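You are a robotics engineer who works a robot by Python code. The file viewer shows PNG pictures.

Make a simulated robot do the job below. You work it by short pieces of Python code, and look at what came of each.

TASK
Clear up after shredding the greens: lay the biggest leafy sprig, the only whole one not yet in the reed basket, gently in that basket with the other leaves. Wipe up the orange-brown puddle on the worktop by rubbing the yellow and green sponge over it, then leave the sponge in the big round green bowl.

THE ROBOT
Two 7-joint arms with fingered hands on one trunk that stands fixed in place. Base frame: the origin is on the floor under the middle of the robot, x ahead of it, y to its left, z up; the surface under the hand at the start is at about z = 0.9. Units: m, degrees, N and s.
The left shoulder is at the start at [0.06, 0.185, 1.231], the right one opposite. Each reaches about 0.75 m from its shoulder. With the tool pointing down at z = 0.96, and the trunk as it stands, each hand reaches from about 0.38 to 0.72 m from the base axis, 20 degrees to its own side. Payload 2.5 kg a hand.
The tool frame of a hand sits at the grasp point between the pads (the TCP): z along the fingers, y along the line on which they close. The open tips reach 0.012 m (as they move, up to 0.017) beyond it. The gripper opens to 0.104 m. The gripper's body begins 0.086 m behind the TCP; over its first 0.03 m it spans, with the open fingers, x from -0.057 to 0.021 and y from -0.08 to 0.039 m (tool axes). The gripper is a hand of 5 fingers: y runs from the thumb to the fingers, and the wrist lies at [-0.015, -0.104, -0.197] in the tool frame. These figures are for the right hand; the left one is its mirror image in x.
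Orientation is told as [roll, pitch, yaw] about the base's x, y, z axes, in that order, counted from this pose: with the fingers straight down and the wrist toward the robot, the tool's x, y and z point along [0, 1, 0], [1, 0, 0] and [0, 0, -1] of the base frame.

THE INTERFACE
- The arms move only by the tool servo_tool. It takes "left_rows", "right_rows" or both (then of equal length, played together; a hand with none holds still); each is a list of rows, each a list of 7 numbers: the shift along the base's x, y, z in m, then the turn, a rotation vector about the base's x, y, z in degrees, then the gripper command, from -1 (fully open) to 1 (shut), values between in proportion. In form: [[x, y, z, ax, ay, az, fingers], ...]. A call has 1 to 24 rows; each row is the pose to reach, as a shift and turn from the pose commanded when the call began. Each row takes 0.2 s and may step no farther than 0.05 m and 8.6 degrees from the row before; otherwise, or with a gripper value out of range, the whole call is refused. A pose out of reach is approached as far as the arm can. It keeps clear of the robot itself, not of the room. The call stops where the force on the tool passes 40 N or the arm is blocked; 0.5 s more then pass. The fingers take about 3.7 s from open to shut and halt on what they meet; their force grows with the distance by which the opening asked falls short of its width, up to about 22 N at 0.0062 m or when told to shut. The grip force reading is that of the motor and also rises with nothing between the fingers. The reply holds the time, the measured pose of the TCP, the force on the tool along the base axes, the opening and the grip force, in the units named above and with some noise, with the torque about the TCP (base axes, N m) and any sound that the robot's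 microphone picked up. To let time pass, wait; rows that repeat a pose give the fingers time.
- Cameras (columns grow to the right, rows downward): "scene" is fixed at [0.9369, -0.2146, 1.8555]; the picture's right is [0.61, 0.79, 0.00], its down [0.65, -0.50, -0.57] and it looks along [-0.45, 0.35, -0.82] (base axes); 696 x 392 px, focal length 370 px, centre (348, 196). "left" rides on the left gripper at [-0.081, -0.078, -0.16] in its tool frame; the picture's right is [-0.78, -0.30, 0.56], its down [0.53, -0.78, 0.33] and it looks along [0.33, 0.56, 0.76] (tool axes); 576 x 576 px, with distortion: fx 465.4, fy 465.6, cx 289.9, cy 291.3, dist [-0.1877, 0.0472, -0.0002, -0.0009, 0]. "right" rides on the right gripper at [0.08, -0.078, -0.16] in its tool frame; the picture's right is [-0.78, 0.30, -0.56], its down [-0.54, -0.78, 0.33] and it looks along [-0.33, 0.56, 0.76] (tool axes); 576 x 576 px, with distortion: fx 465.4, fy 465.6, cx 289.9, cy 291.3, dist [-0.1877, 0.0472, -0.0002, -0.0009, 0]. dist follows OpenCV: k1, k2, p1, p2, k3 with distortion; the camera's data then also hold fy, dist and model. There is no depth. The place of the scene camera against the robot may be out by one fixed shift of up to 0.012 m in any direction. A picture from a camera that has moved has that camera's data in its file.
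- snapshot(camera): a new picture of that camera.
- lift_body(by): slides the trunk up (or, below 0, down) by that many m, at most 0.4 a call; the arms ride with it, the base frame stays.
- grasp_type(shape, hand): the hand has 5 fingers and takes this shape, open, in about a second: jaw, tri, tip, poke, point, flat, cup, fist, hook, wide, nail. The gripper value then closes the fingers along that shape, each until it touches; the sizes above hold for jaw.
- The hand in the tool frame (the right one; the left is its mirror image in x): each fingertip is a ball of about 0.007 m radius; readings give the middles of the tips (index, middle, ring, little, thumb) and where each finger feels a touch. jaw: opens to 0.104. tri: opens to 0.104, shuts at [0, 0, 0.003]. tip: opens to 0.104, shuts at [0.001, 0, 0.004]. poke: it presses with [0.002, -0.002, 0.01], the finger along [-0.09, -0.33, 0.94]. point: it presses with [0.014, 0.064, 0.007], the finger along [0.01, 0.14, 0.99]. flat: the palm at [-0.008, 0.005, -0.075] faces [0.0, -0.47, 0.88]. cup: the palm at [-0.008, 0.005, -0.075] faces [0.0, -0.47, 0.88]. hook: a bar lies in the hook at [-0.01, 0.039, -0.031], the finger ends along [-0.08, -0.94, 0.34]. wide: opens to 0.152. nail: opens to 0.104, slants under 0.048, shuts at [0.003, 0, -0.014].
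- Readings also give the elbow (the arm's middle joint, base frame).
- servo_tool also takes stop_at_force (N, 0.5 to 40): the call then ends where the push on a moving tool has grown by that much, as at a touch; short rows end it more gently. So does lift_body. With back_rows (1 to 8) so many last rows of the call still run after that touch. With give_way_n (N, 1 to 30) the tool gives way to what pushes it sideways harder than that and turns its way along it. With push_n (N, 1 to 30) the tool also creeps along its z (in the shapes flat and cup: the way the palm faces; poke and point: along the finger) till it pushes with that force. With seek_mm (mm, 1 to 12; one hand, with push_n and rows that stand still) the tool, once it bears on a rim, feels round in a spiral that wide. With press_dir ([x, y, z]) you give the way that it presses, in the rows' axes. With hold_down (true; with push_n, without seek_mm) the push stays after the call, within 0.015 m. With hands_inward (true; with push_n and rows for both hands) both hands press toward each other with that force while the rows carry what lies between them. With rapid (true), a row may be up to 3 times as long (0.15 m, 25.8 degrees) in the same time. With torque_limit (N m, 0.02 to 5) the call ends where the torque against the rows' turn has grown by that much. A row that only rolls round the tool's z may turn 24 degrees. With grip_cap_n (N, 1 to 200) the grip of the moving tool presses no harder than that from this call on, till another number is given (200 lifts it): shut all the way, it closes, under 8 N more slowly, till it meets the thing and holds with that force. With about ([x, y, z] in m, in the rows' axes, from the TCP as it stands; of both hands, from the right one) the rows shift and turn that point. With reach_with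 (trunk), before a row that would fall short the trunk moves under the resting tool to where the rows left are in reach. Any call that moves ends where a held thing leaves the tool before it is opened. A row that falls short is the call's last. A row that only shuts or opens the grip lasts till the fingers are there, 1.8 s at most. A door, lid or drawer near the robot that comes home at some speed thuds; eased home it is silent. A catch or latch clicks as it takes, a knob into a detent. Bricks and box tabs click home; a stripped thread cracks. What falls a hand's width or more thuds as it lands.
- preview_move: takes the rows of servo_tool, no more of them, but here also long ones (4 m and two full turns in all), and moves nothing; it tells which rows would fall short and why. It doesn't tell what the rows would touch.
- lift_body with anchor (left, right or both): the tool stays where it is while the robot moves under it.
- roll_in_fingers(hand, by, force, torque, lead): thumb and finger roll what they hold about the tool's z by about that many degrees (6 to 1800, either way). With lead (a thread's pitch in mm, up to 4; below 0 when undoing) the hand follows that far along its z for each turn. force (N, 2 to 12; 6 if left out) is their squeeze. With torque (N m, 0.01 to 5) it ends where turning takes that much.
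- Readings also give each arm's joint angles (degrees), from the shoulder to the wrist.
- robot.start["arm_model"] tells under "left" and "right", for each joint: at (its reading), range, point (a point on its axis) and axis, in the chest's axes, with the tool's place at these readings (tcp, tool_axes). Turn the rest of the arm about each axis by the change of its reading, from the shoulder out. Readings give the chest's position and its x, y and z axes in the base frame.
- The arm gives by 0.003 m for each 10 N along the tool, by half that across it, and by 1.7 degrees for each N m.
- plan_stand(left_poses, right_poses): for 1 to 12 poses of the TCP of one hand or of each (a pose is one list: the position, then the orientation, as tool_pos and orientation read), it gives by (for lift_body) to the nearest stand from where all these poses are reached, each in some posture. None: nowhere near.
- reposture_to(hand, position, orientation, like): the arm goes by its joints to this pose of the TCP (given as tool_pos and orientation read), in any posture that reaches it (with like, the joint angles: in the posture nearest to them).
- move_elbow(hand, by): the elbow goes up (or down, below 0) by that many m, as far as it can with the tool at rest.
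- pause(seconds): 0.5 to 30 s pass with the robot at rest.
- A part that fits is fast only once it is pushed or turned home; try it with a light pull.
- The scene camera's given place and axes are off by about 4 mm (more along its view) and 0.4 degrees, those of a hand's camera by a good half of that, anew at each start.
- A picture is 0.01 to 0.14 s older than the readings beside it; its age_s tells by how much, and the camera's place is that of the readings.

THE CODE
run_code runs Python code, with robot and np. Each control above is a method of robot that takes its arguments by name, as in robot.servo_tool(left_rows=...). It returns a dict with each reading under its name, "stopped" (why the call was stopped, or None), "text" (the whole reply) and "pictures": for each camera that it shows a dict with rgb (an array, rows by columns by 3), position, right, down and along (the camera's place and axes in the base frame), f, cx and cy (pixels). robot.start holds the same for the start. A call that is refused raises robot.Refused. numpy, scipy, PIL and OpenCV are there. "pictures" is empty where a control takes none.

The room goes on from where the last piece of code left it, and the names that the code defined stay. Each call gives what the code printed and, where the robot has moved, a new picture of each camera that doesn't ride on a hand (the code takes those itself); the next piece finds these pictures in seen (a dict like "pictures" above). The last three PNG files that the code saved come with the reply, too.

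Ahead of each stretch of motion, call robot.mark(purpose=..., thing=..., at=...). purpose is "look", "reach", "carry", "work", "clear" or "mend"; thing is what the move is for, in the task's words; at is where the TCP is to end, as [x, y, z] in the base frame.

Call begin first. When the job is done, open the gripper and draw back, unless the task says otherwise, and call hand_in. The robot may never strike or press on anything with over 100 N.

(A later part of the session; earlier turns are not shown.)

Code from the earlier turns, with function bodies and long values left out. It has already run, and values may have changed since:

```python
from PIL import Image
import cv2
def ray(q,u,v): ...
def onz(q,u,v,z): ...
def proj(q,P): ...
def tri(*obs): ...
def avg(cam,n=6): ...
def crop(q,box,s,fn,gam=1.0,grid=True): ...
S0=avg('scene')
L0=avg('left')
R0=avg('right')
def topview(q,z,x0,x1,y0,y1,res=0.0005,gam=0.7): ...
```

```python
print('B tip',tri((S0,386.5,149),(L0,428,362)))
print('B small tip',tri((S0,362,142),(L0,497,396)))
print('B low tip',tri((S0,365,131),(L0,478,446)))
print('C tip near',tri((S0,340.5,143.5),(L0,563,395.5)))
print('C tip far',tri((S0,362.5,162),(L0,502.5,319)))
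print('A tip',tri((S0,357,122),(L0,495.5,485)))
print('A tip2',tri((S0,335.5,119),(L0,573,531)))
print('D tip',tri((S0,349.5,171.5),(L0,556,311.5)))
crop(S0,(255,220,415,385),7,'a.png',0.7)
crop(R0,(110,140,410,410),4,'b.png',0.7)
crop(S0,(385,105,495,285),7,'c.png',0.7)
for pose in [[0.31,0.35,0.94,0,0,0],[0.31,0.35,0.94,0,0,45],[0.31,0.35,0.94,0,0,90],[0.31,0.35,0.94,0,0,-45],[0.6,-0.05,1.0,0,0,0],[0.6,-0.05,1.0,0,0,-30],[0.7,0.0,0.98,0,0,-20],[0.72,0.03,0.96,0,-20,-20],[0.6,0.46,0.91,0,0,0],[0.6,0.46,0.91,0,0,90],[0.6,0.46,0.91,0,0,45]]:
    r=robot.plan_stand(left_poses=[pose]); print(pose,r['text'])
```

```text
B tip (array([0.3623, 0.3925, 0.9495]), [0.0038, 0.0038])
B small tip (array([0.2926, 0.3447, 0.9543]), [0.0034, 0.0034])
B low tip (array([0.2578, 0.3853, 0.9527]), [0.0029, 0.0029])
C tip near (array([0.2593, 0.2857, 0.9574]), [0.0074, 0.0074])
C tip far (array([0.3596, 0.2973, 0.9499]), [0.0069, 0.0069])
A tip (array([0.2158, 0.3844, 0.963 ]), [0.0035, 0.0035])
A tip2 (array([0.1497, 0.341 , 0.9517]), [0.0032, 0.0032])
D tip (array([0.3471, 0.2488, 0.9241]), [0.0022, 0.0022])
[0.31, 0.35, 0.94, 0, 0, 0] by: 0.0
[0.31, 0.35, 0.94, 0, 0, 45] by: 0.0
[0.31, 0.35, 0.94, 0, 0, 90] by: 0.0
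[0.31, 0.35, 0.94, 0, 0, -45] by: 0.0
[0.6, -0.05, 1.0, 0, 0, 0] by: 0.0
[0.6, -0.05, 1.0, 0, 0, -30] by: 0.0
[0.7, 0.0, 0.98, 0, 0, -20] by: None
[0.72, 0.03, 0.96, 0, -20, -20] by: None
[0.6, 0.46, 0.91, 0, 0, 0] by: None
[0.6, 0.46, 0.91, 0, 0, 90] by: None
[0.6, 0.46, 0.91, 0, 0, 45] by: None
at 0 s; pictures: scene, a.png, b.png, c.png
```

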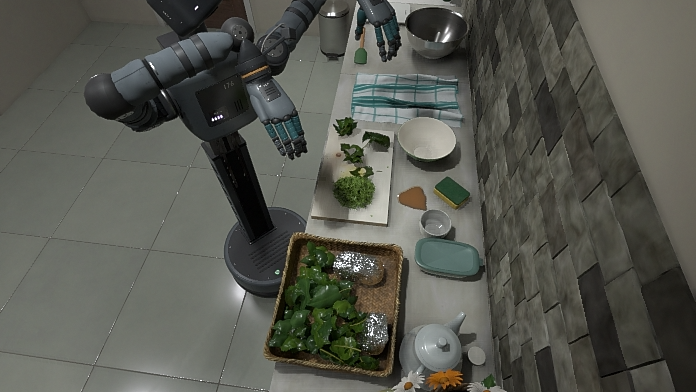

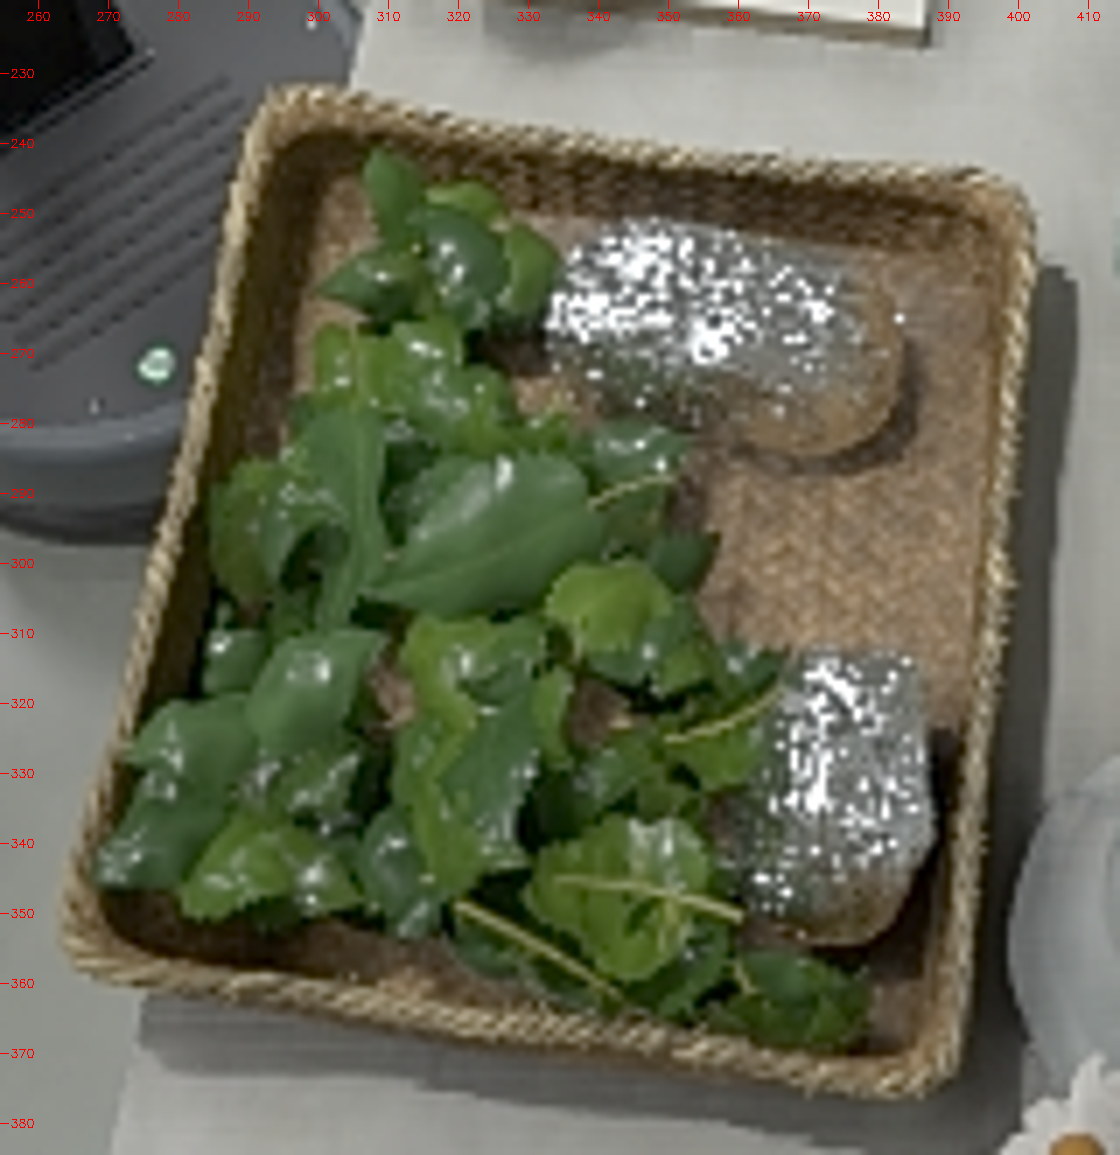

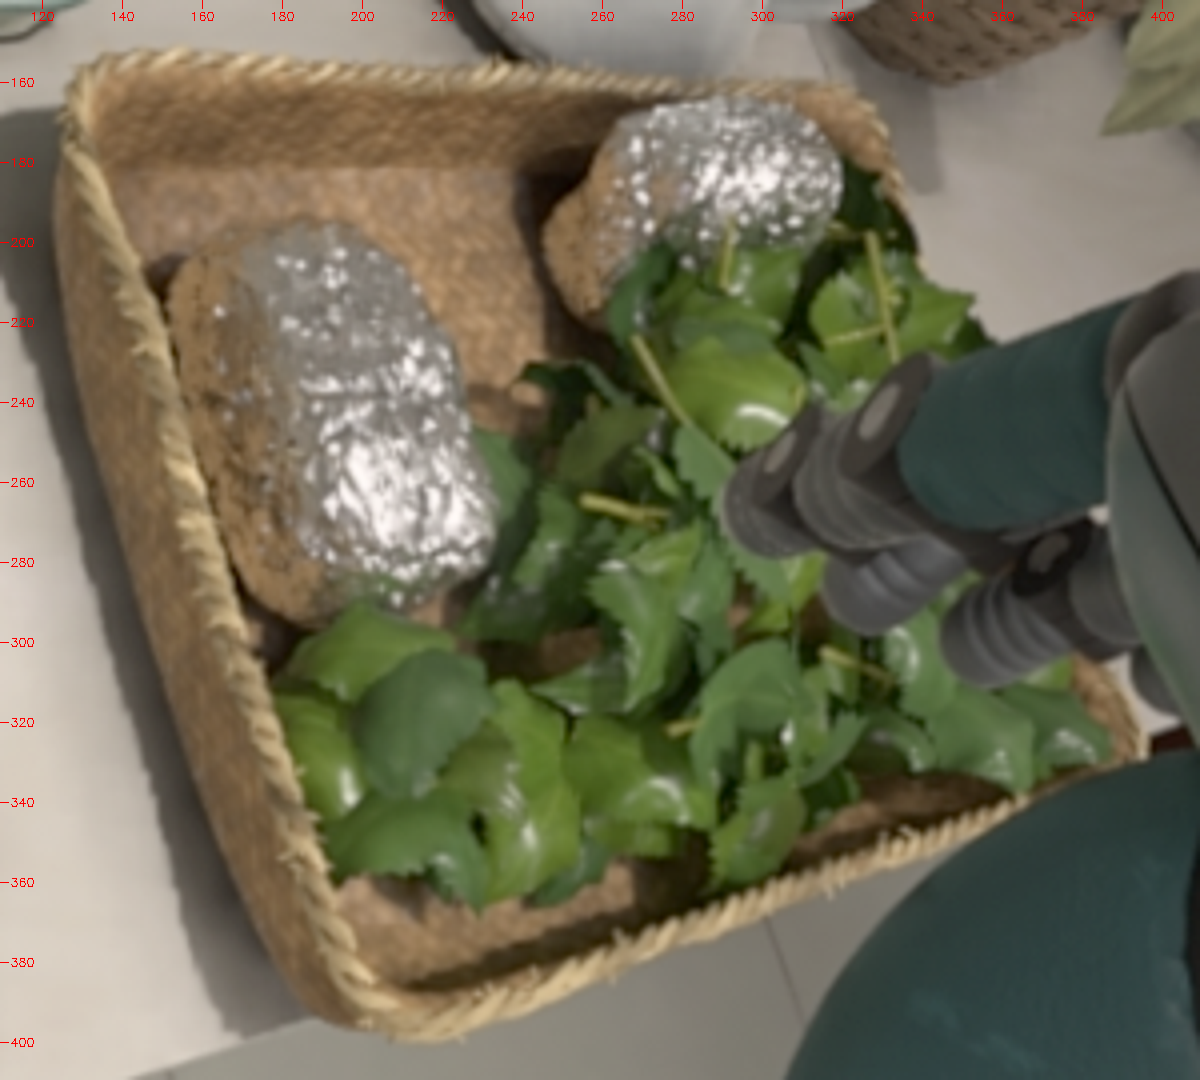

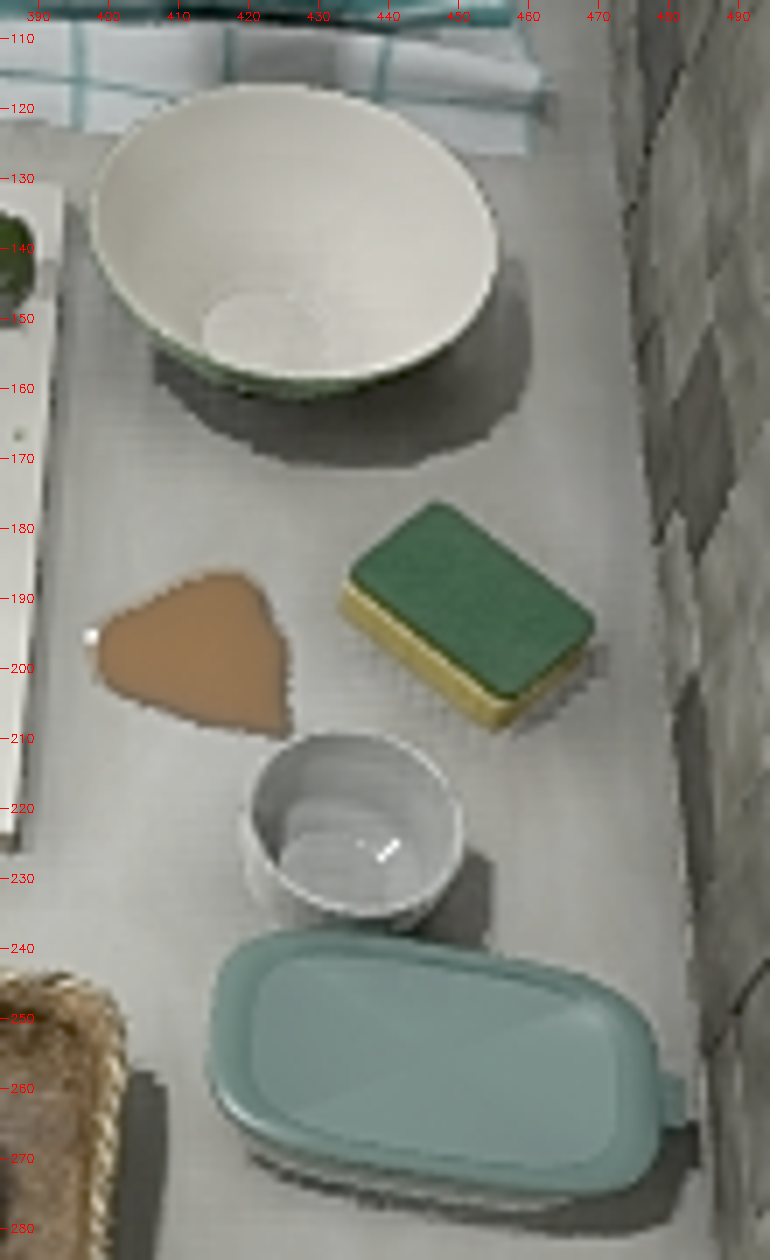

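```python
from scipy.spatial.transform import Rotation as Rot, Slerp
from scipy.optimize import least_squares
RB=np.array([[0,1,0],[1,0,0],[0,0,-1]],float).T
def Rof(o): return Rot.from_euler('xyz',o,degrees=True).as_matrix()@RB
def oof(R): return Rot.from_matrix(R@RB.T).as_euler('xyz',degrees=True)
AM=robot.start['arm_model']
last=dict(robot.start)
def fk(hand,q,chest=None):
    m=AM[hand]; R=np.eye(3); t=np.zeros(3); pts=[]
    for i in range(7):
        p=np.array(m['point'][i]); a=np.array(m['axis'][i]); a=a/np.linalg.norm(a)
        pts.append(R@p+t)
        Ri=Rot.from_rotvec(a*np.radians(q[i]-m['at'][i])).as_matrix()
        t=R@(p-Ri@p)+t; R=R@Ri
    C=np.array(last['chest axes']).T; c=np.array(last['chest position'] if chest is None else chest)
    return C@(R@np.array(m['tcp'])+t)+c, C@R@np.array(m['tool_axes']).T, np.array([C@p+c for p in pts])
def ik(hand,pos,R,q0,chest=None):
    rg=np.array(AM[hand]['range'])
    def f(q):
        p,Rr,_=fk(hand,q,chest)
        return np.r_[(p-pos)*1000,Rot.from_matrix(Rr@R.T).as_rotvec()*300,(q-q0)*0.003]
    s=least_squares(f,np.clip(q0,rg[:,0]+1.1,rg[:,1]-1.1),bounds=(rg[:,0]+1,rg[:,1]-1))
    return s.x,np.linalg.norm(s.fun[:6])
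p,R,pts=fk('left',last['left_joint angles']); print(p,oof(R),pts)
for e in [2,10,20,30,45,60]:
    q=np.array(last['left_joint angles']);q[3]=e;_,_,pts=fk('left',q);print(e,np.linalg.norm(pts[5]-pts[1]))
cmd={'left':[np.array(last['left_tool_pos']),Rof([0,0,0]),-1.0],'right':[np.array(last['right_tool_pos']),Rof([0,0,0]),-1.0]}
def rows_abs(hand,poses):
    p0,R0_,g0=cmd[hand]
    return [[*(np.array(p)-p0).tolist(),*Rot.from_matrix(R@R0_.T).as_rotvec(degrees=True).tolist(),float(g)] for p,R,g in poses]
def line(hand,p1,R1=None,g1=None,step=0.035,ang=6.5,n=None,ease=True,frm=None):
    p0,R0_,g0=frm or cmd[hand]; p1=np.array(p1,float)
    R1=R0_ if R1 is None else R1; g1=g0 if g1 is None else g1
    rv=Rot.from_matrix(R1@R0_.T).as_rotvec()
    k=1.25 if ease else 1
    if n is None: n=int(max(1,np.ceil(k*np.linalg.norm(p1-p0)/step),np.ceil(k*np.degrees(np.linalg.norm(rv))/ang)))
    out=[]
    for i in range(1,n+1):
        s=i/n
        if ease: s=0.5*s+0.5*(3*s*s-2*s**3)
        out.append((p0+(p1-p0)*s,Rot.from_rotvec(rv*s).as_matrix()@R0_,g0+(g1-g0)*s))
    return out
def show(r,hand='left'):
    print('stopped',r['stopped'],'t',r.get('clock'),{k[len(hand)+1:]:v for k,v in r.items() if k.startswith(hand)},'chest',r.get('chest position'))
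def go(hand,poses,quiet=False,**kw):
    global last
    r=robot.servo_tool(**{hand+'_rows':rows_abs(hand,poses)},**kw)
    last.update({k:v for k,v in r.items() if k!='pictures'})
    cmd[hand]=[np.array(poses[-1][0]),poses[-1][1],poses[-1][2]]
    if r['stopped'] or np.linalg.norm(np.array(r[hand+'_tool_pos'])-cmd[hand][0])>0.004:
        print('resync; off',np.array(r[hand+'_tool_pos'])-cmd[hand][0])
        cmd[hand][0]=np.array(r[hand+'_tool_pos']); cmd[hand][1]=Rof(r[hand+'_orientation'])
    if not quiet: show(r,hand)
    return r
def prev(hand,poses):
    r=robot.preview_move(**{hand+'_rows':rows_abs(hand,poses)}); return r['text']
print(prev('left',[([0.30,0.36,1.1],Rof([0,0,0]),-1),([0.31,0.35,0.935],Rof([0,0,0]),-1),([0.31,0.35,1.08],Rof([0,0,0]),-1),([0.6,-0.03,1.08],Rof([0,-10,-30]),-1),([0.6,-0.03,0.99],Rof([0,-10,-30]),-1)]))
print('basket rim corners',tri((S0,399.5,248),(R0,130,158),(L0,458,88)), tri((S0,293,235),(R0,207,394)), tri((S0,389,373),(R0,324,163)))
print('stem ends',tri((S0,350,287),(R0,255,264)),tri((S0,366,317),(R0,269,224)),tri((S0,344,362),(R0,327,198)),tri((S0,360.5,350.5),(R0,292.5,195)))
```

```text
[0.26378453 0.38113956 1.28386606] [ 0.03037844 -0.11103817  0.084397  ] [[ 0.05950063  0.1248006   1.23033465]
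 [ 0.05950104  0.185001    1.23041425]
 [ 0.02768303  0.25646935  1.25120556]
 [-0.03300048  0.42515278  1.3144258 ]
 [ 0.02611809  0.42759496  1.37400706]
 [ 0.15889046  0.39584074  1.48090758]
 [ 0.1920783   0.3959502   1.43702197]]
2 0.5255403555325464
10 0.526412616240238
20 0.5239000666360183
30 0.5174036316450333
45 0.5003058339334218
60 0.47465619829600464
left hand would fall short: row 4, 5 (row 4: the arm would meet the other arm; short by 0.064 m and 4.0 degrees; another posture of the arm reaches the last pose; with reach_with the robot looks for a place from which the rows are in reach)
left fingertips at the last pose, as now bent (base frame): [[0.646, -0.065, 0.998], [0.656, -0.051, 0.997], [0.665, -0.036, 1.001], [0.667, -0.02, 1.019], [0.549, -0.002, 0.978]]
basket rim corners (array([0.6608, 0.1776, 0.9611]), [0.0039, 0.0015, 0.0028]) (array([ 0.4562, -0.0293,  0.9659]), [0.0037, 0.0037]) (array([ 0.8745, -0.0512,  0.9636]), [0.001, 0.001])
stem ends (array([ 0.6542, -0.0087,  0.948 ]), [0.0148, 0.0148]) (array([ 0.7374, -0.0145,  0.9289]), [0.0082, 0.0082]) (array([ 0.8043, -0.0966,  0.9638]), [0.0223, 0.0223]) (array([ 0.8003, -0.051 ,  0.93  ]), [0.0173, 0.0173])
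at 0 s; pictures: scene
```

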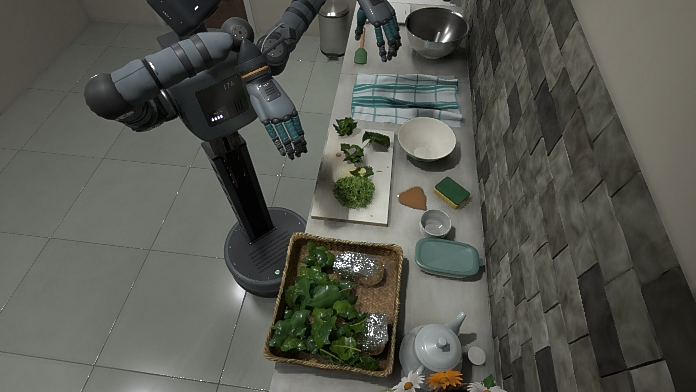

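```python
def go2(lp,rp,**kw):
    r=robot.servo_tool(left_rows=rows_abs('left',lp),right_rows=rows_abs('right',rp),**kw)
    last.update({k:v for k,v in r.items() if k!='pictures'})
    for hand,poses in (('left',lp),('right',rp)):
        cmd[hand]=[np.array(poses[-1][0]),poses[-1][1],poses[-1][2]]
        if r['stopped'] or np.linalg.norm(np.array(r[hand+'_tool_pos'])-cmd[hand][0])>0.004:
            print('resync',hand); cmd[hand][0]=np.array(r[hand+'_tool_pos']); cmd[hand][1]=Rof(r[hand+'_orientation'])
        show(r,hand)
    return r
lp=line('left',[0.30,0.365,1.12],n=9); rp=line('right',[0.37,-0.21,1.25],n=9)
print(robot.preview_move(left_rows=rows_abs('left',lp),right_rows=rows_abs('right',rp))['text'])
q=np.array(last['right_joint angles'])
for p,R,g in rp: q,e=ik('right',p,R,q)
print(q,e,fk('right',q)[2])
q=np.array(last['left_joint angles'])
for p,R,g in lp+[([0.31,0.35,0.935],Rof([0,0,0]),-1),([0.45,0.15,1.08],Rof([0,0,-15]),-1),([0.6,-0.03,1.0],Rof([0,0,-30]),-1)]:
    q,e=ik('left',np.array(p),R,q); print(np.round(p,3),q.round(),round(e,2),fk('left',q)[2][[3,5]].round(3).tolist())
```

```text
every row is in reach
left fingertips at the last pose, as now bent (base frame): [[0.357, 0.358, 1.118], [0.358, 0.375, 1.117], [0.359, 0.392, 1.121], [0.356, 0.407, 1.14], [0.24, 0.364, 1.118]]
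right fingertips at the last pose, as now bent (base frame): [[0.427, -0.206, 1.247], [0.428, -0.223, 1.246], [0.428, -0.24, 1.25], [0.426, -0.255, 1.269], [0.31, -0.212, 1.248]]
[ 134.0268969    64.53802076  -87.12240259  118.81658264  -82.86770444
   96.604748   -125.23269671] 1.5455784252509908e-05 [[ 0.05949958 -0.1248004   1.23033385]
 [ 0.05949962 -0.1850006   1.23035425]
 [ 0.08450387 -0.25813876  1.2545309 ]
 [ 0.15518858 -0.42023408  1.32428957]
 [ 0.19818453 -0.3656111   1.37153603]
 [ 0.26556104 -0.22499099  1.4473124 ]
 [ 0.29871627 -0.22499635  1.40340202]]
[0.269 0.382 1.271] [ 59. 117. -15. 110. 117. -90.  11.] 0.0 [[-0.033, 0.427, 1.309], [0.164, 0.397, 1.468]]
[0.272 0.38  1.255] [ 62. 118. -20. 113. 116. -87.  11.] 0.0 [[-0.038, 0.427, 1.303], [0.168, 0.395, 1.452]]
[0.276 0.378 1.235] [ 65. 119. -27. 117. 115. -83.  12.] 0.0 [[-0.043, 0.426, 1.298], [0.172, 0.393, 1.432]]
[0.281 0.375 1.213] [ 67. 120. -33. 120. 113. -79.  12.] 0.0 [[-0.049, 0.425, 1.294], [0.176, 0.39, 1.41]]
[0.285 0.373 1.19 ] [ 68. 121. -38. 124. 111. -74.  13.] 0.0 [[-0.054, 0.423, 1.292], [0.181, 0.388, 1.387]]
[0.29  0.37  1.168] [ 69. 122. -44. 126. 108. -69.  13.] 0.0 [[-0.056, 0.422, 1.291], [0.185, 0.385, 1.366]]
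[0.294 0.368 1.148] [ 69. 122. -48. 129. 105. -65.  14.] 0.0 [[-0.057, 0.422, 1.29], [0.19, 0.383, 1.346]]
[0.298 0.366 1.132] [ 68. 122. -52. 130. 102. -61.  15.] 0.0 [[-0.056, 0.422, 1.29], [0.193, 0.381, 1.329]]
[0.3   0.365 1.12 ] [ 68. 122. -54. 131. 100. -59.  16.] 0.0 [[-0.055, 0.423, 1.29], [0.196, 0.38, 1.317]]
[0.31  0.35  0.935] [ 68. 109. -99. 132.  44. -32.  47.] 0.0 [[-0.004, 0.447, 1.253], [0.205, 0.365, 1.132]]
[0.45 0.15 1.08] [ 97.  59. -87. 120.  70. -71.  50.] 0.0 [[0.216, 0.405, 1.25], [0.353, 0.191, 1.277]]
[ 0.6  -0.03  1.  ] [ 85.   9. -88.  56.  73. -53.  21.] 0.0 [[0.328, 0.207, 1.207], [0.517, 0.035, 1.197]]
at 0 s; pictures: scene
```

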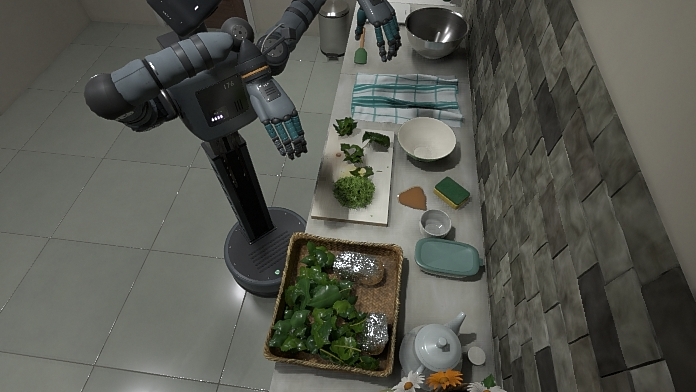

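```python
robot.mark(purpose='reach',thing='biggest leafy sprig',at=[0.29,0.34,1.11])
lp=line('left',[0.29,0.34,1.11],n=9); rp=line('right',[0.37,-0.21,1.25],n=9)
r=go2(lp,rp)
L1=avg('left');R1=avg('right');S1=avg('scene')
crop(L1,(0,0,576,576),2,'a.png',0.7)
crop(L1,(276,220,576,576),4,'b.png',0.55)
crop(R1,(0,0,576,576),2,'c.png',0.7)
```

```text
stopped None t 2.8 {'tool_pos': [0.2897, 0.3391, 1.111], 'orientation': [-0.1, 0.0, 0.1], 'ft_force': [0.1, 0.5, 0.5], 'torque': [0.02, -0.02, 0.0], 'gripper_width': 0.1037, 'grip_force': 0.0, 'shape': 'jaw', 'fingertips': [[-0.0065, 0.0579, 0.0035], [0.0104, 0.0591, 0.0043], [0.0269, 0.0596, -0.0002], [0.0429, 0.0577, -0.0189], [0.0003, -0.0589, 0.0024]], 'joint angles': [70.2, 123.4, -55.6, 138.6, 97.0, -58.4, 22.7], 'elbow': [-0.0637, 0.4196, 1.2873], "joints allow a turn about the tool's z of": [120.0, -10.0]} chest [0.0015, 0.0018, 1.2297]
stopped None t 2.8 {'tool_pos': [0.368, -0.2105, 1.2499], 'orientation': [0.0, 0.2, 0.0], 'ft_force': [0.4, 0.8, 0.6], 'torque': [0.02, 0.01, -0.04], 'gripper_width': 0.1038, 'grip_force': 0.0, 'shape': 'jaw', 'fingertips': [[0.0061, 0.0579, 0.0027], [-0.0119, 0.0586, 0.004], [-0.028, 0.0594, 0.0006], [-0.0435, 0.0571, -0.0186], [-0.0003, -0.059, 0.0028]], 'joint angles': [133.3, 65.1, -85.5, 119.3, -82.7, 97.6, -125.3], 'elbow': [0.1566, -0.4236, 1.3223], "joints allow a turn about the tool's z of": [120.0, -40.0]} chest [0.0015, 0.0018, 1.2297]
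at 3 s; pictures: scene, a.png, b.png, c.png
```

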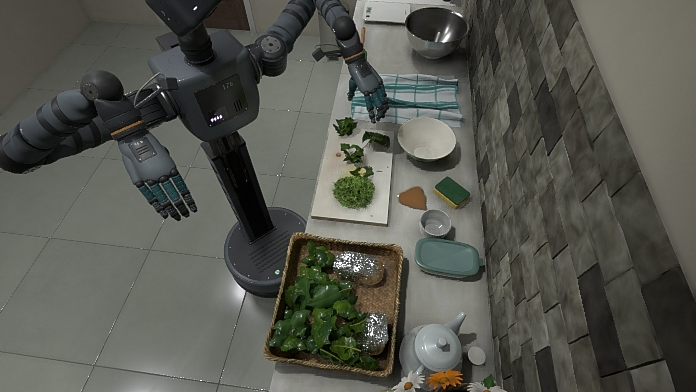

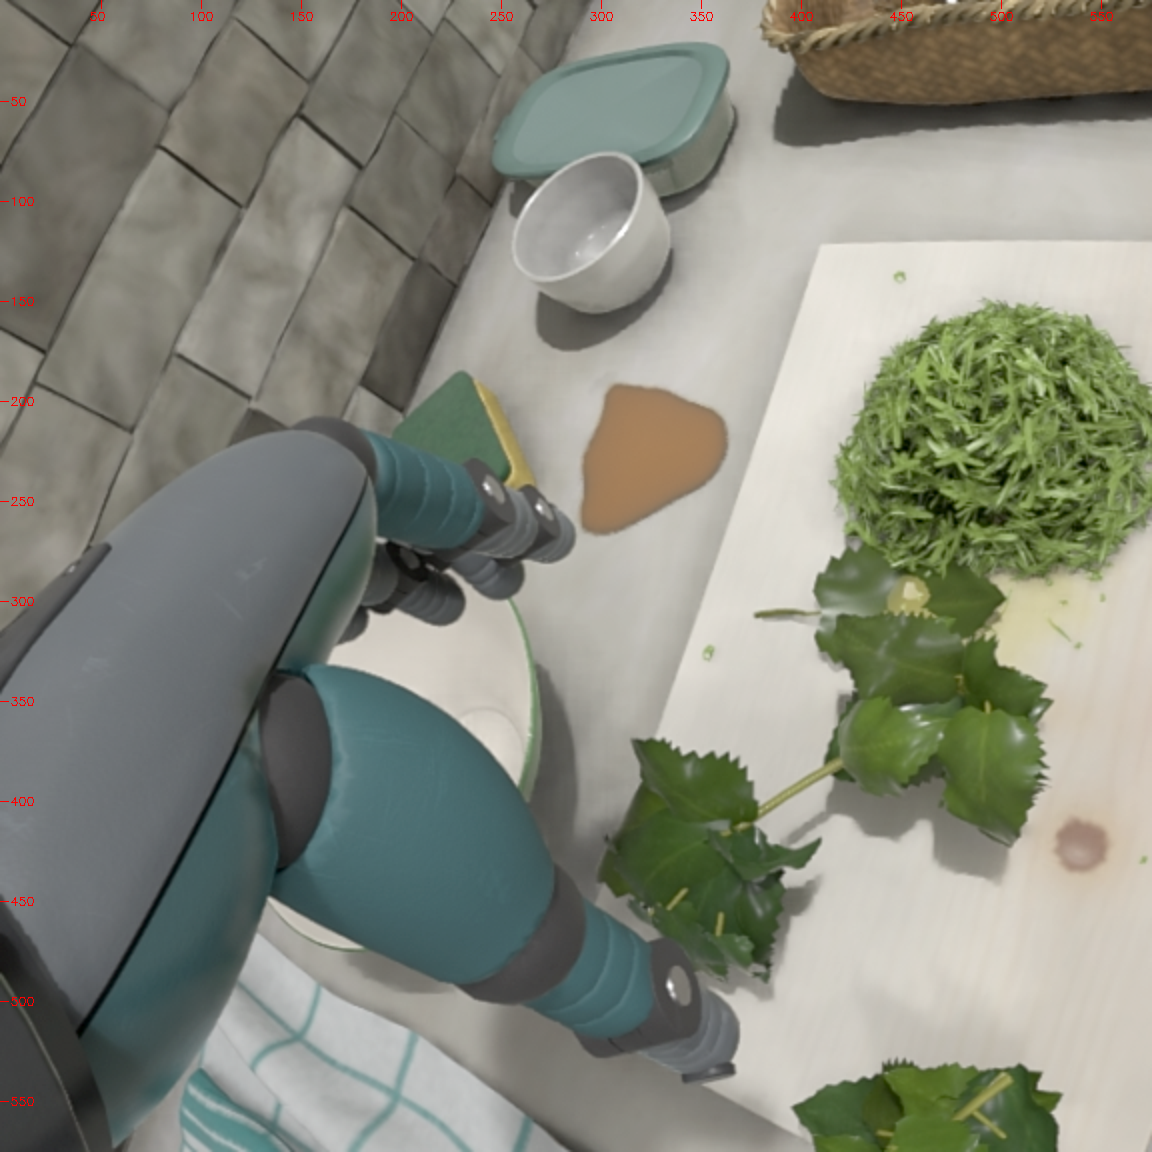

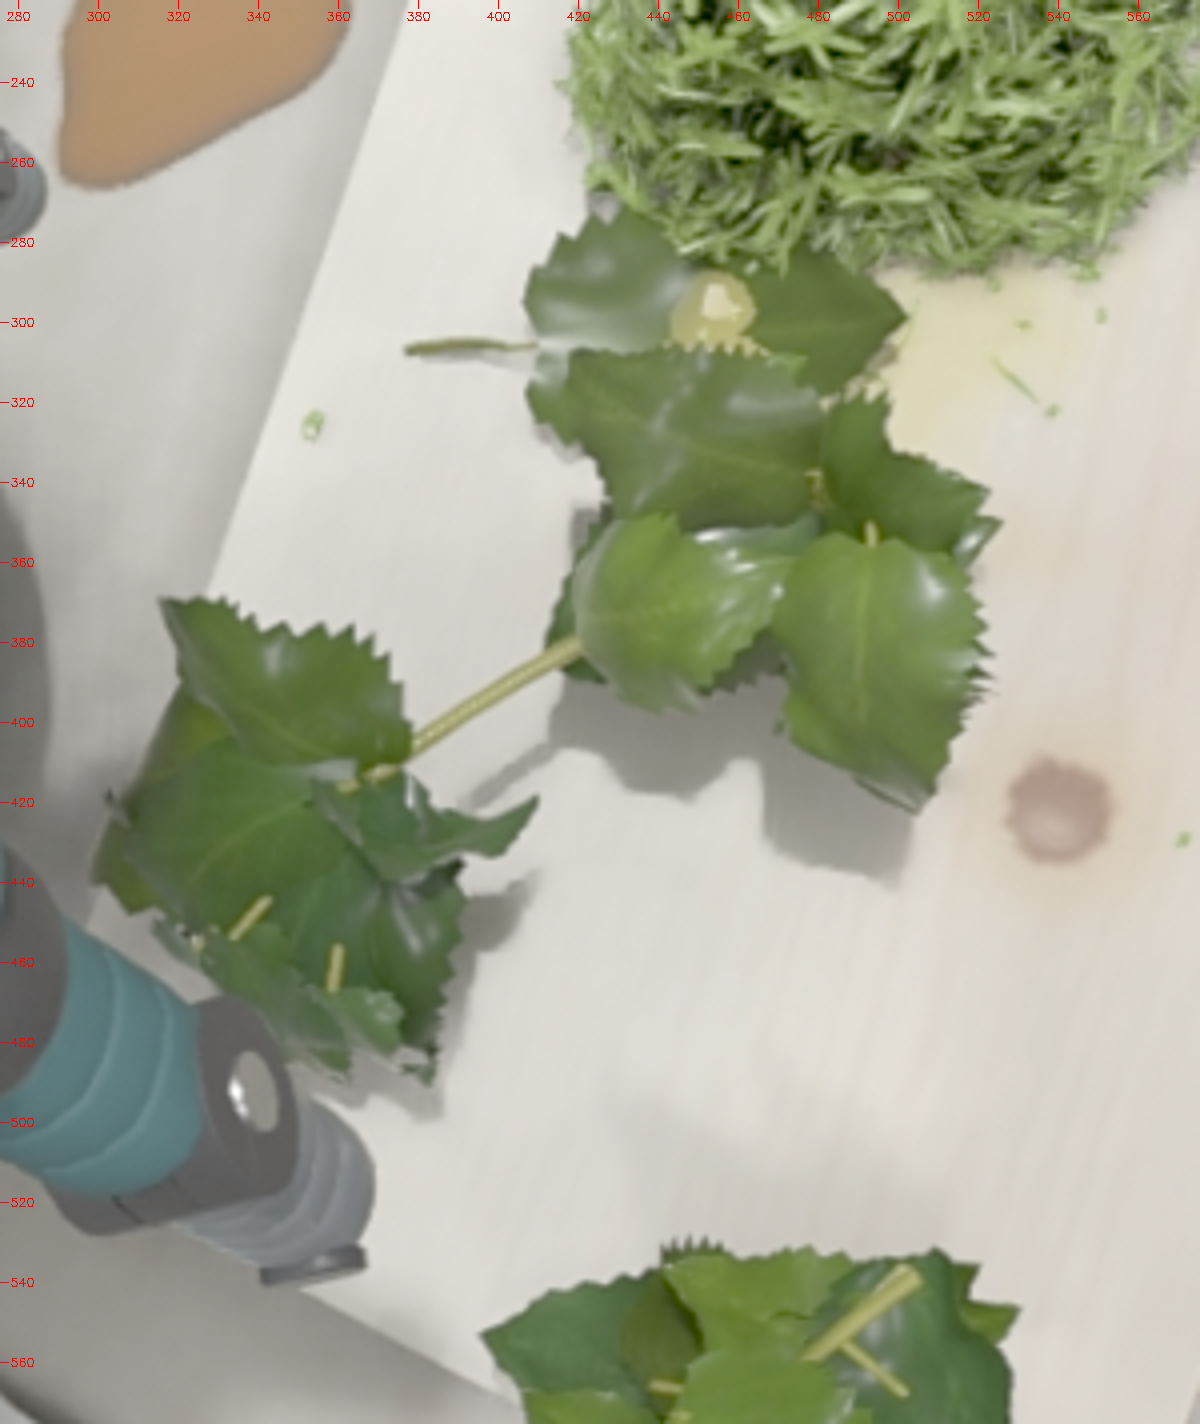

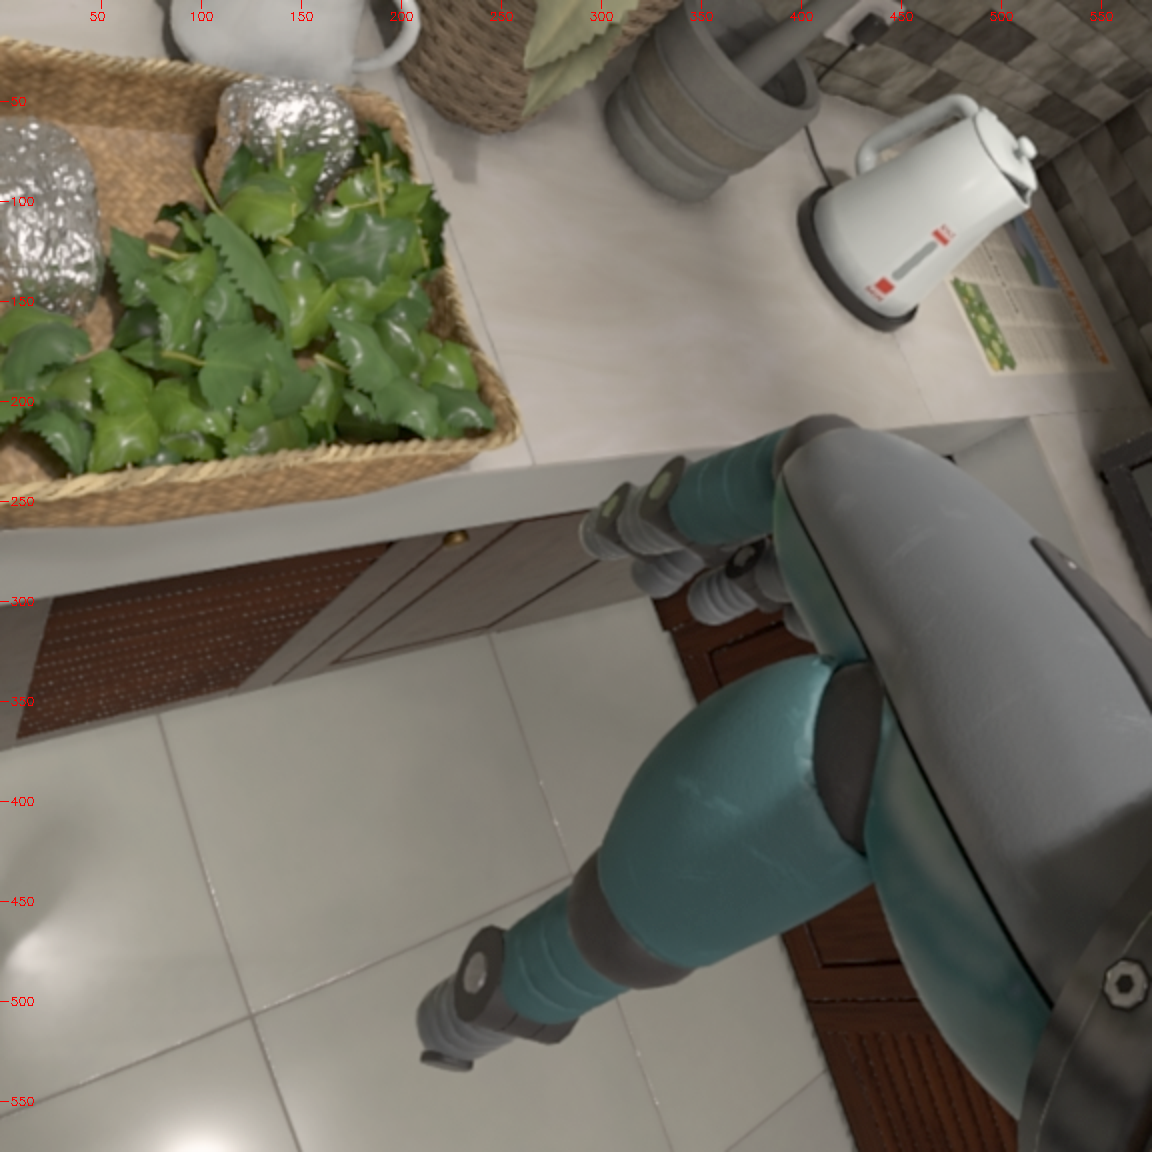

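```python
print('speck',tri((L0,442.5,330.5),(L1,353.5,325.7)),tri((S0,387.2,166.6),(L1,353.5,325.7)))
print('speck2',tri((L0,510.5,188.5),(L1,449.5,138)))
print('corner',tri((L0,477.5,173.3),(L1,409.5,121.5)))
for nm,a,b in [('B tip',(428,362),(315,369)),('B small tip',(497,396),(409.5,418.5)),('B low tip',(478,446.5),(383,490.5)),('B stem1 top',(450.5,414.5),(342.5,444)),('B stem1 low',(444,422),(333.5,454)),('B stem2 top',(464.6,421.5),(360,455.5)),('B stem2 low',(463.7,430),(358.5,467)),('B left',(410,410.5),(298,438)),('B left2',(420.5,419.5),(308,448)),('stemC',(504,368.5),(420,380.5)),('stemB',(476.5,387),(378.5,406)),('C near tip',(563.5,395.5),(504,422.5)),('C far tip',(502.5,319),(417.5,307.5)),('C petiole',(557.5,348.5),(493,353)),('C pet2',(545,341),(479,342)),('C under',(497,371),(411.5,381)),('C leaf3 top',(558.5,326),(496,317.5)),('A tip',(495.5,485),(395.5,553)),('A stem',(565,474),(503,538)),('D tip',(556,311.5),(502,298.5))]:
    print(nm,tri((L0,*a),(L1,*b)))
ims=[topview(q,0.95,0.22,0.40,0.23,0.46,0.0003,0.55) for q in (S1,L0,L1)]
Image.fromarray(np.vstack([np.hstack(ims[:2]),np.hstack([ims[2],topview(S1,0.912,0.22,0.40,0.23,0.46,0.0003,0.55)])])).save('a.png')
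crop(L1,(290,355,430,500),8,'b.png',0.5)
crop(L1,(400,295,535,445),8,'c.png',0.5)
```

```text
speck (array([0.4006, 0.3696, 0.9157]), [0.0006, 0.0006]) (array([0.3992, 0.3668, 0.9142]), [0.0036, 0.0036])
speck2 (array([0.5171, 0.2054, 0.9104]), [0.0, 0.0])
corner (array([0.5627, 0.2258, 0.9139]), [0.0003, 0.0003])
B tip (array([0.3527, 0.3905, 0.9804]), [0.0007, 0.0007])
B small tip (array([0.2938, 0.3476, 0.9555]), [0.0004, 0.0004])
B low tip (array([0.2586, 0.3888, 0.9482]), [0.0009, 0.0009])
B stem1 top (array([0.2961, 0.3958, 0.9698]), [0.0007, 0.0007])
B stem1 low (array([0.2925, 0.4051, 0.9698]), [0.0006, 0.0006])
B stem2 top (array([0.283 , 0.3859, 0.9711]), [0.0007, 0.0007])
B stem2 low (array([0.2765, 0.3907, 0.9695]), [0.0005, 0.0005])
B left (array([0.3223, 0.4368, 0.9545]), [0.0022, 0.0022])
B left2 (array([0.3086, 0.4291, 0.9586]), [0.0007, 0.0007])
stemC (array([0.3133, 0.328 , 0.9599]), [0.0008, 0.0008])
stemB (array([0.308 , 0.3598, 0.9705]), [0.0006, 0.0006])
C near tip (array([0.2624, 0.2916, 0.9567]), [0.0008, 0.0008])
C far tip (array([0.3546, 0.3035, 0.9743]), [0.0003, 0.0003])
C petiole (array([0.2997, 0.2746, 0.9773]), [0.0009, 0.0009])
C pet2 (array([0.3167, 0.2797, 0.9588]), [0.0011, 0.0011])
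C under (array([0.3171, 0.3353, 0.9537]), [0.0001, 0.0001])
C leaf3 top (array([0.3193, 0.2618, 0.9739]), [0.0004, 0.0004])
A tip (array([0.2159, 0.3849, 0.977 ]), [0.0008, 0.0008])
A stem (array([0.1991, 0.3263, 0.9462]), [0.0005, 0.0005])
D tip (array([0.3489, 0.2506, 0.9208]), [0.0005, 0.0005])
at 3 s; pictures: a.png, b.png, c.png
```

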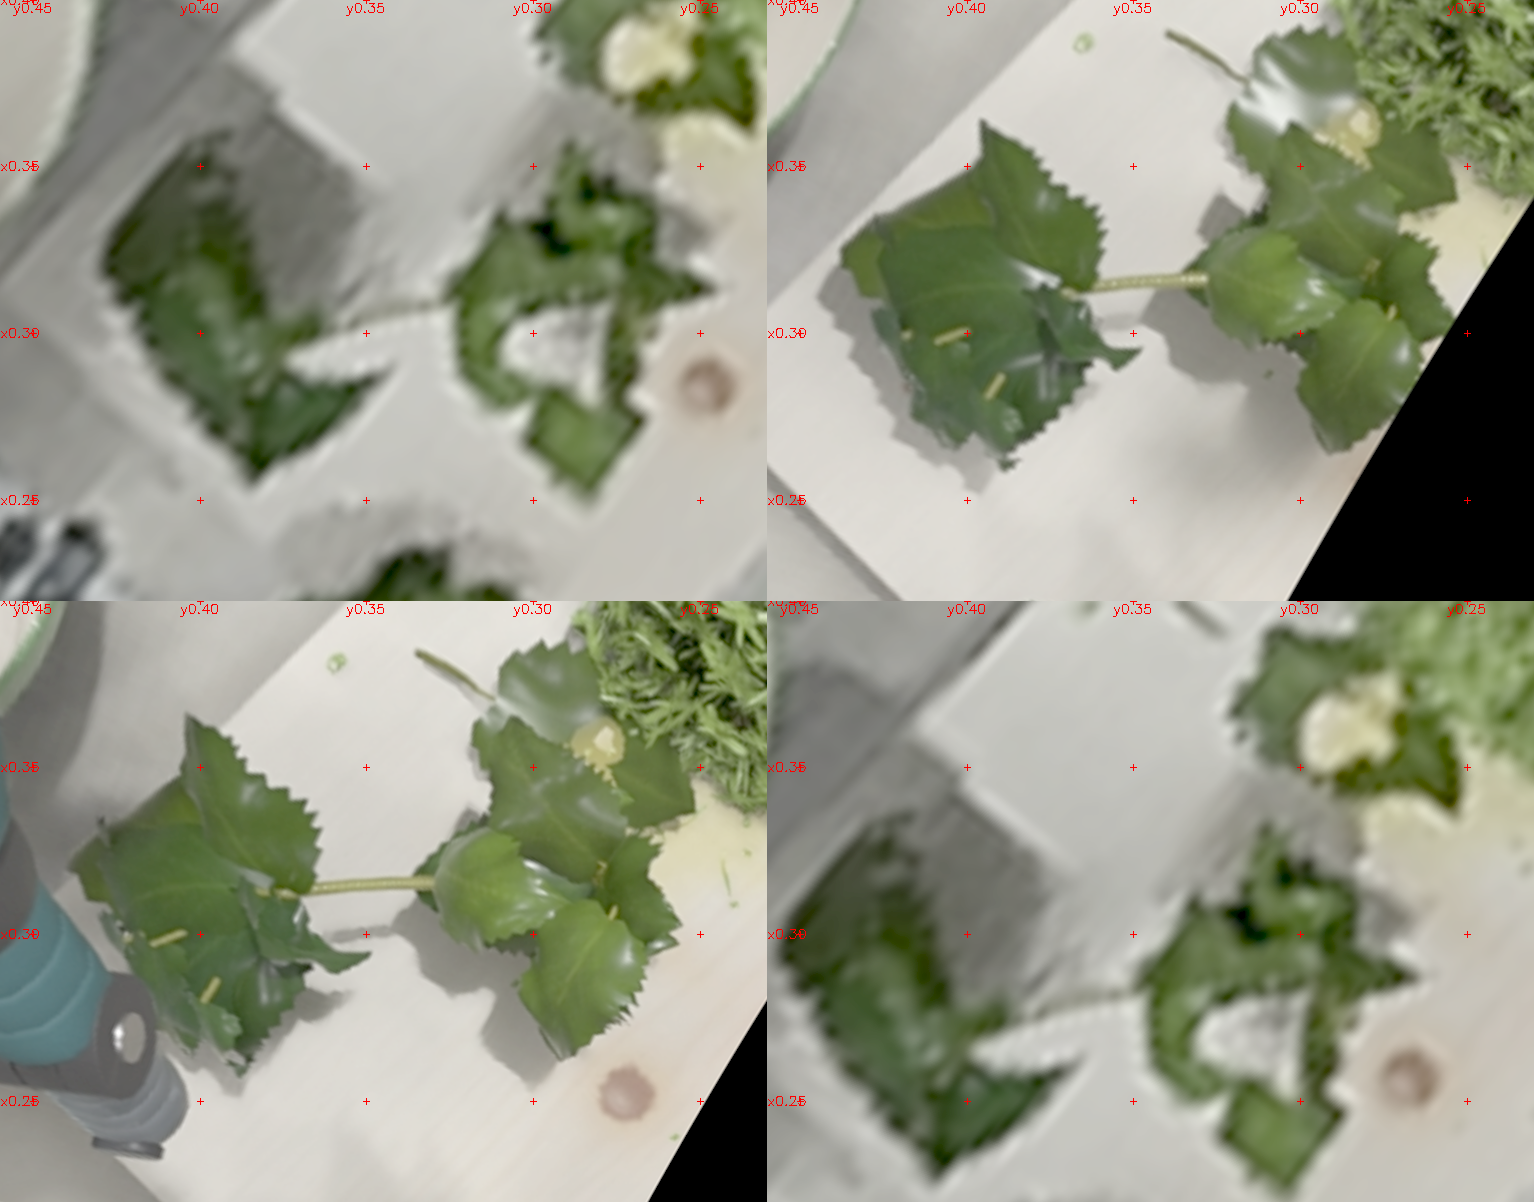

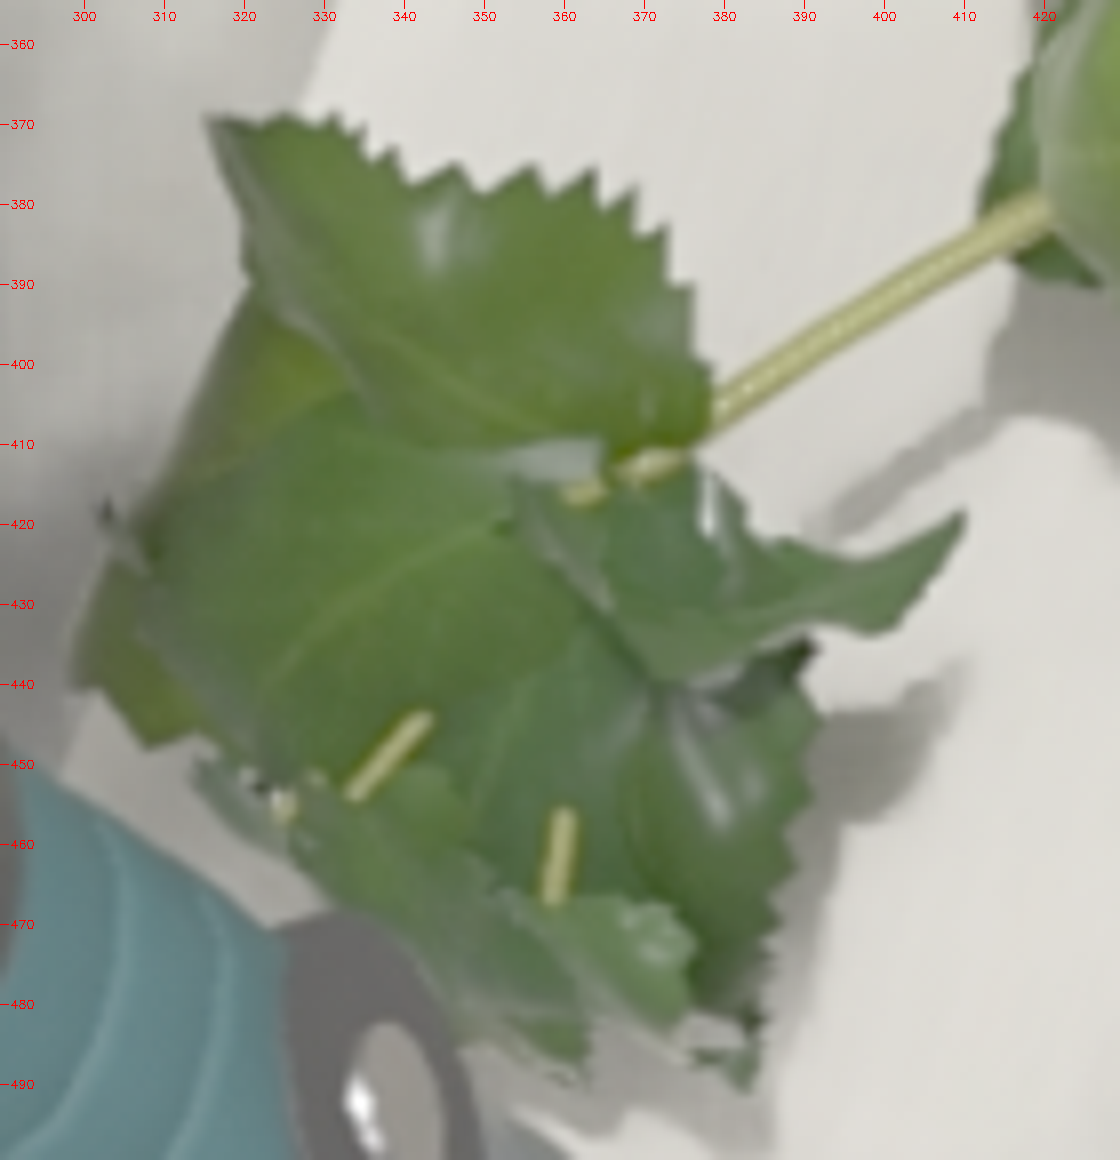

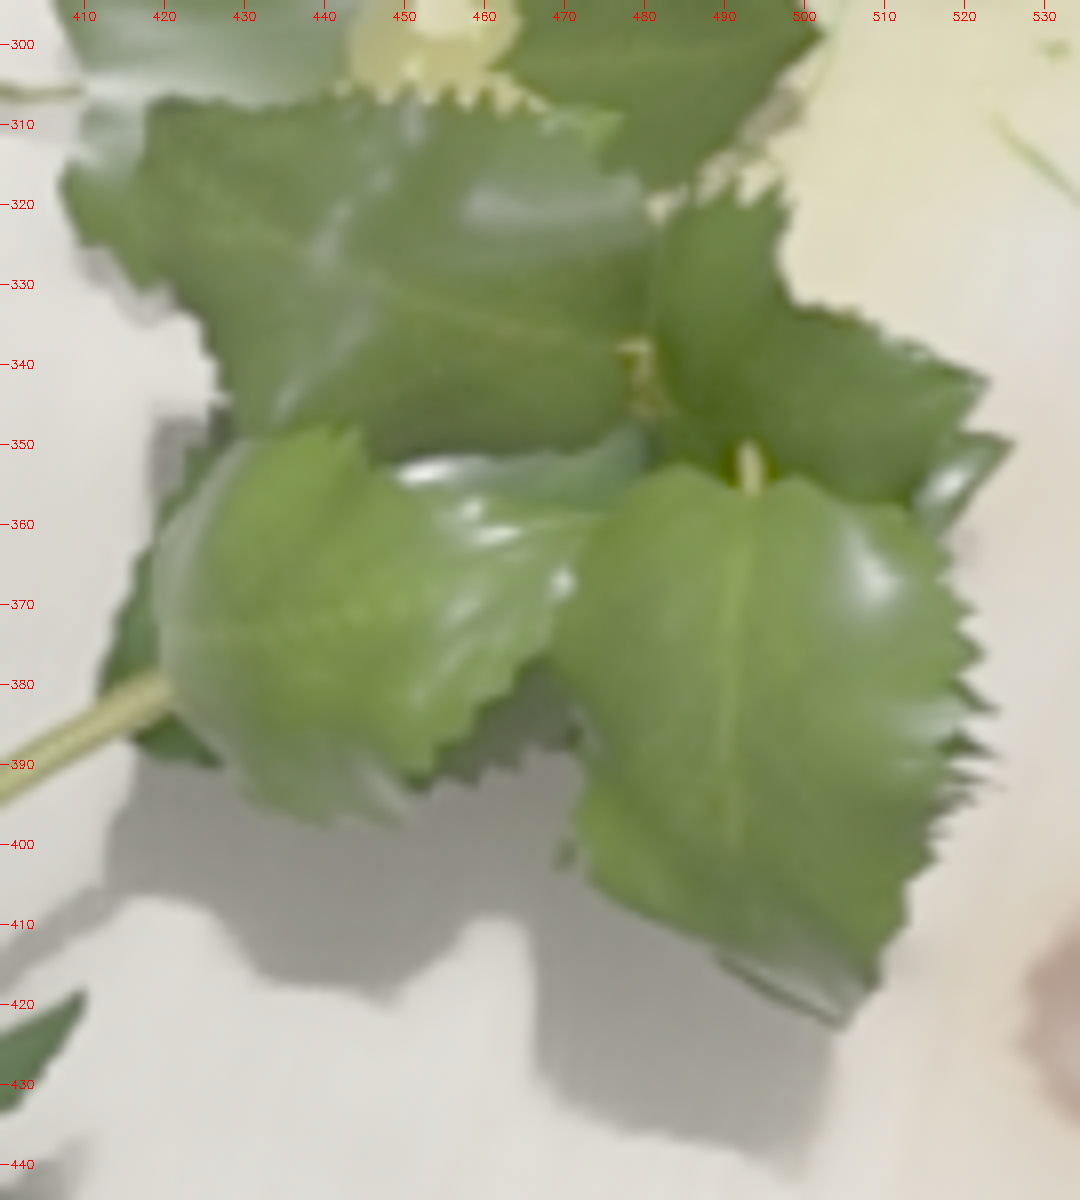

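```python
# calibrate scene-camera shift against the left-camera points
pts=[((0.4006,0.3696,0.9140),(387.2,166.6)),((0.5155,0.206,0.913),(371,215.5)),((0.5635,0.2256,0.913),(386.7,223.7)),(tuple(onz(L0,390,463.5,0.913)),(393.5,131)),((0.2938,0.3476,0.9555),(362,142))]
for P,uv in pts: print(proj(S1,P)-uv)
d=np.mean([proj(S1,P)-uv for P,uv in pts],0)
def fixS(q):
    q=dict(q); q['cx']=348-d[0]; q['cy']=196-d[1]; return q
SD=d.copy()
def fixS(q):
    q=dict(q); q['cx']=348-SD[0]; q['cy']=196-SD[1]; return q
S1c=fixS(S1);S0c=fixS(S0)
def gmask(q):
    a=q['rgb'].astype(float); 
    m=((a[...,1]-a[...,2])/(a[...,1]+10)>0.16)&(a[...,1]>a[...,0]*1.02)|((a.max(2)<45))
    m=cv2.morphologyEx(m.astype(np.uint8),cv2.MORPH_CLOSE,np.ones((3,3),np.uint8)) if 'dist' not in q else m.astype(np.uint8)
    if 'dist' in q:
        from scipy.ndimage import binary_fill_holes
        m=binary_fill_holes(m).astype(np.uint8)
    return m
Ms=[(q,gmask(q)) for q in (S1c,L0,L1)]
tiles=[]
for z in np.arange(0.915,1.0,0.01):
    acc=None
    for q,m in Ms:
        qq=dict(q); qq['rgb']=np.repeat(m[...,None]*255,3,2).astype(np.uint8)
        t=topview(qq,z,0.23,0.39,0.235,0.46,0.0005,1)
        acc=t if acc is None else np.minimum(acc,t)
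    tex=topview(L1,z,0.23,0.39,0.235,0.46,0.0005,0.5)
    out=np.where(acc[...,1:2]>128,tex,(tex*0.15+215).astype(np.uint8)).astype(np.uint8)
    out[(acc[...,0]>200)&(acc[...,1]<50)]=(255,0,0)
    cv2.putText(out,'z %.3f'%z,(180,40),0,.7,(0,0,255),2); tiles.append(out)
Image.fromarray(np.vstack([np.hstack(tiles[i:i+3]) for i in (0,3,6)])).save('a.png')
crop(S1,(328,112,396,182),16,'b.png',0.45)
```

```text
[ 1.84368224 -0.68734069]
[ 2.26761623 -0.28217407]
[ 2.04950656 -1.01658759]
[ 1.82436626 -0.574371  ]
[ 1.88472974 -0.68644096]
at 3 s; pictures: a.png, b.png
```

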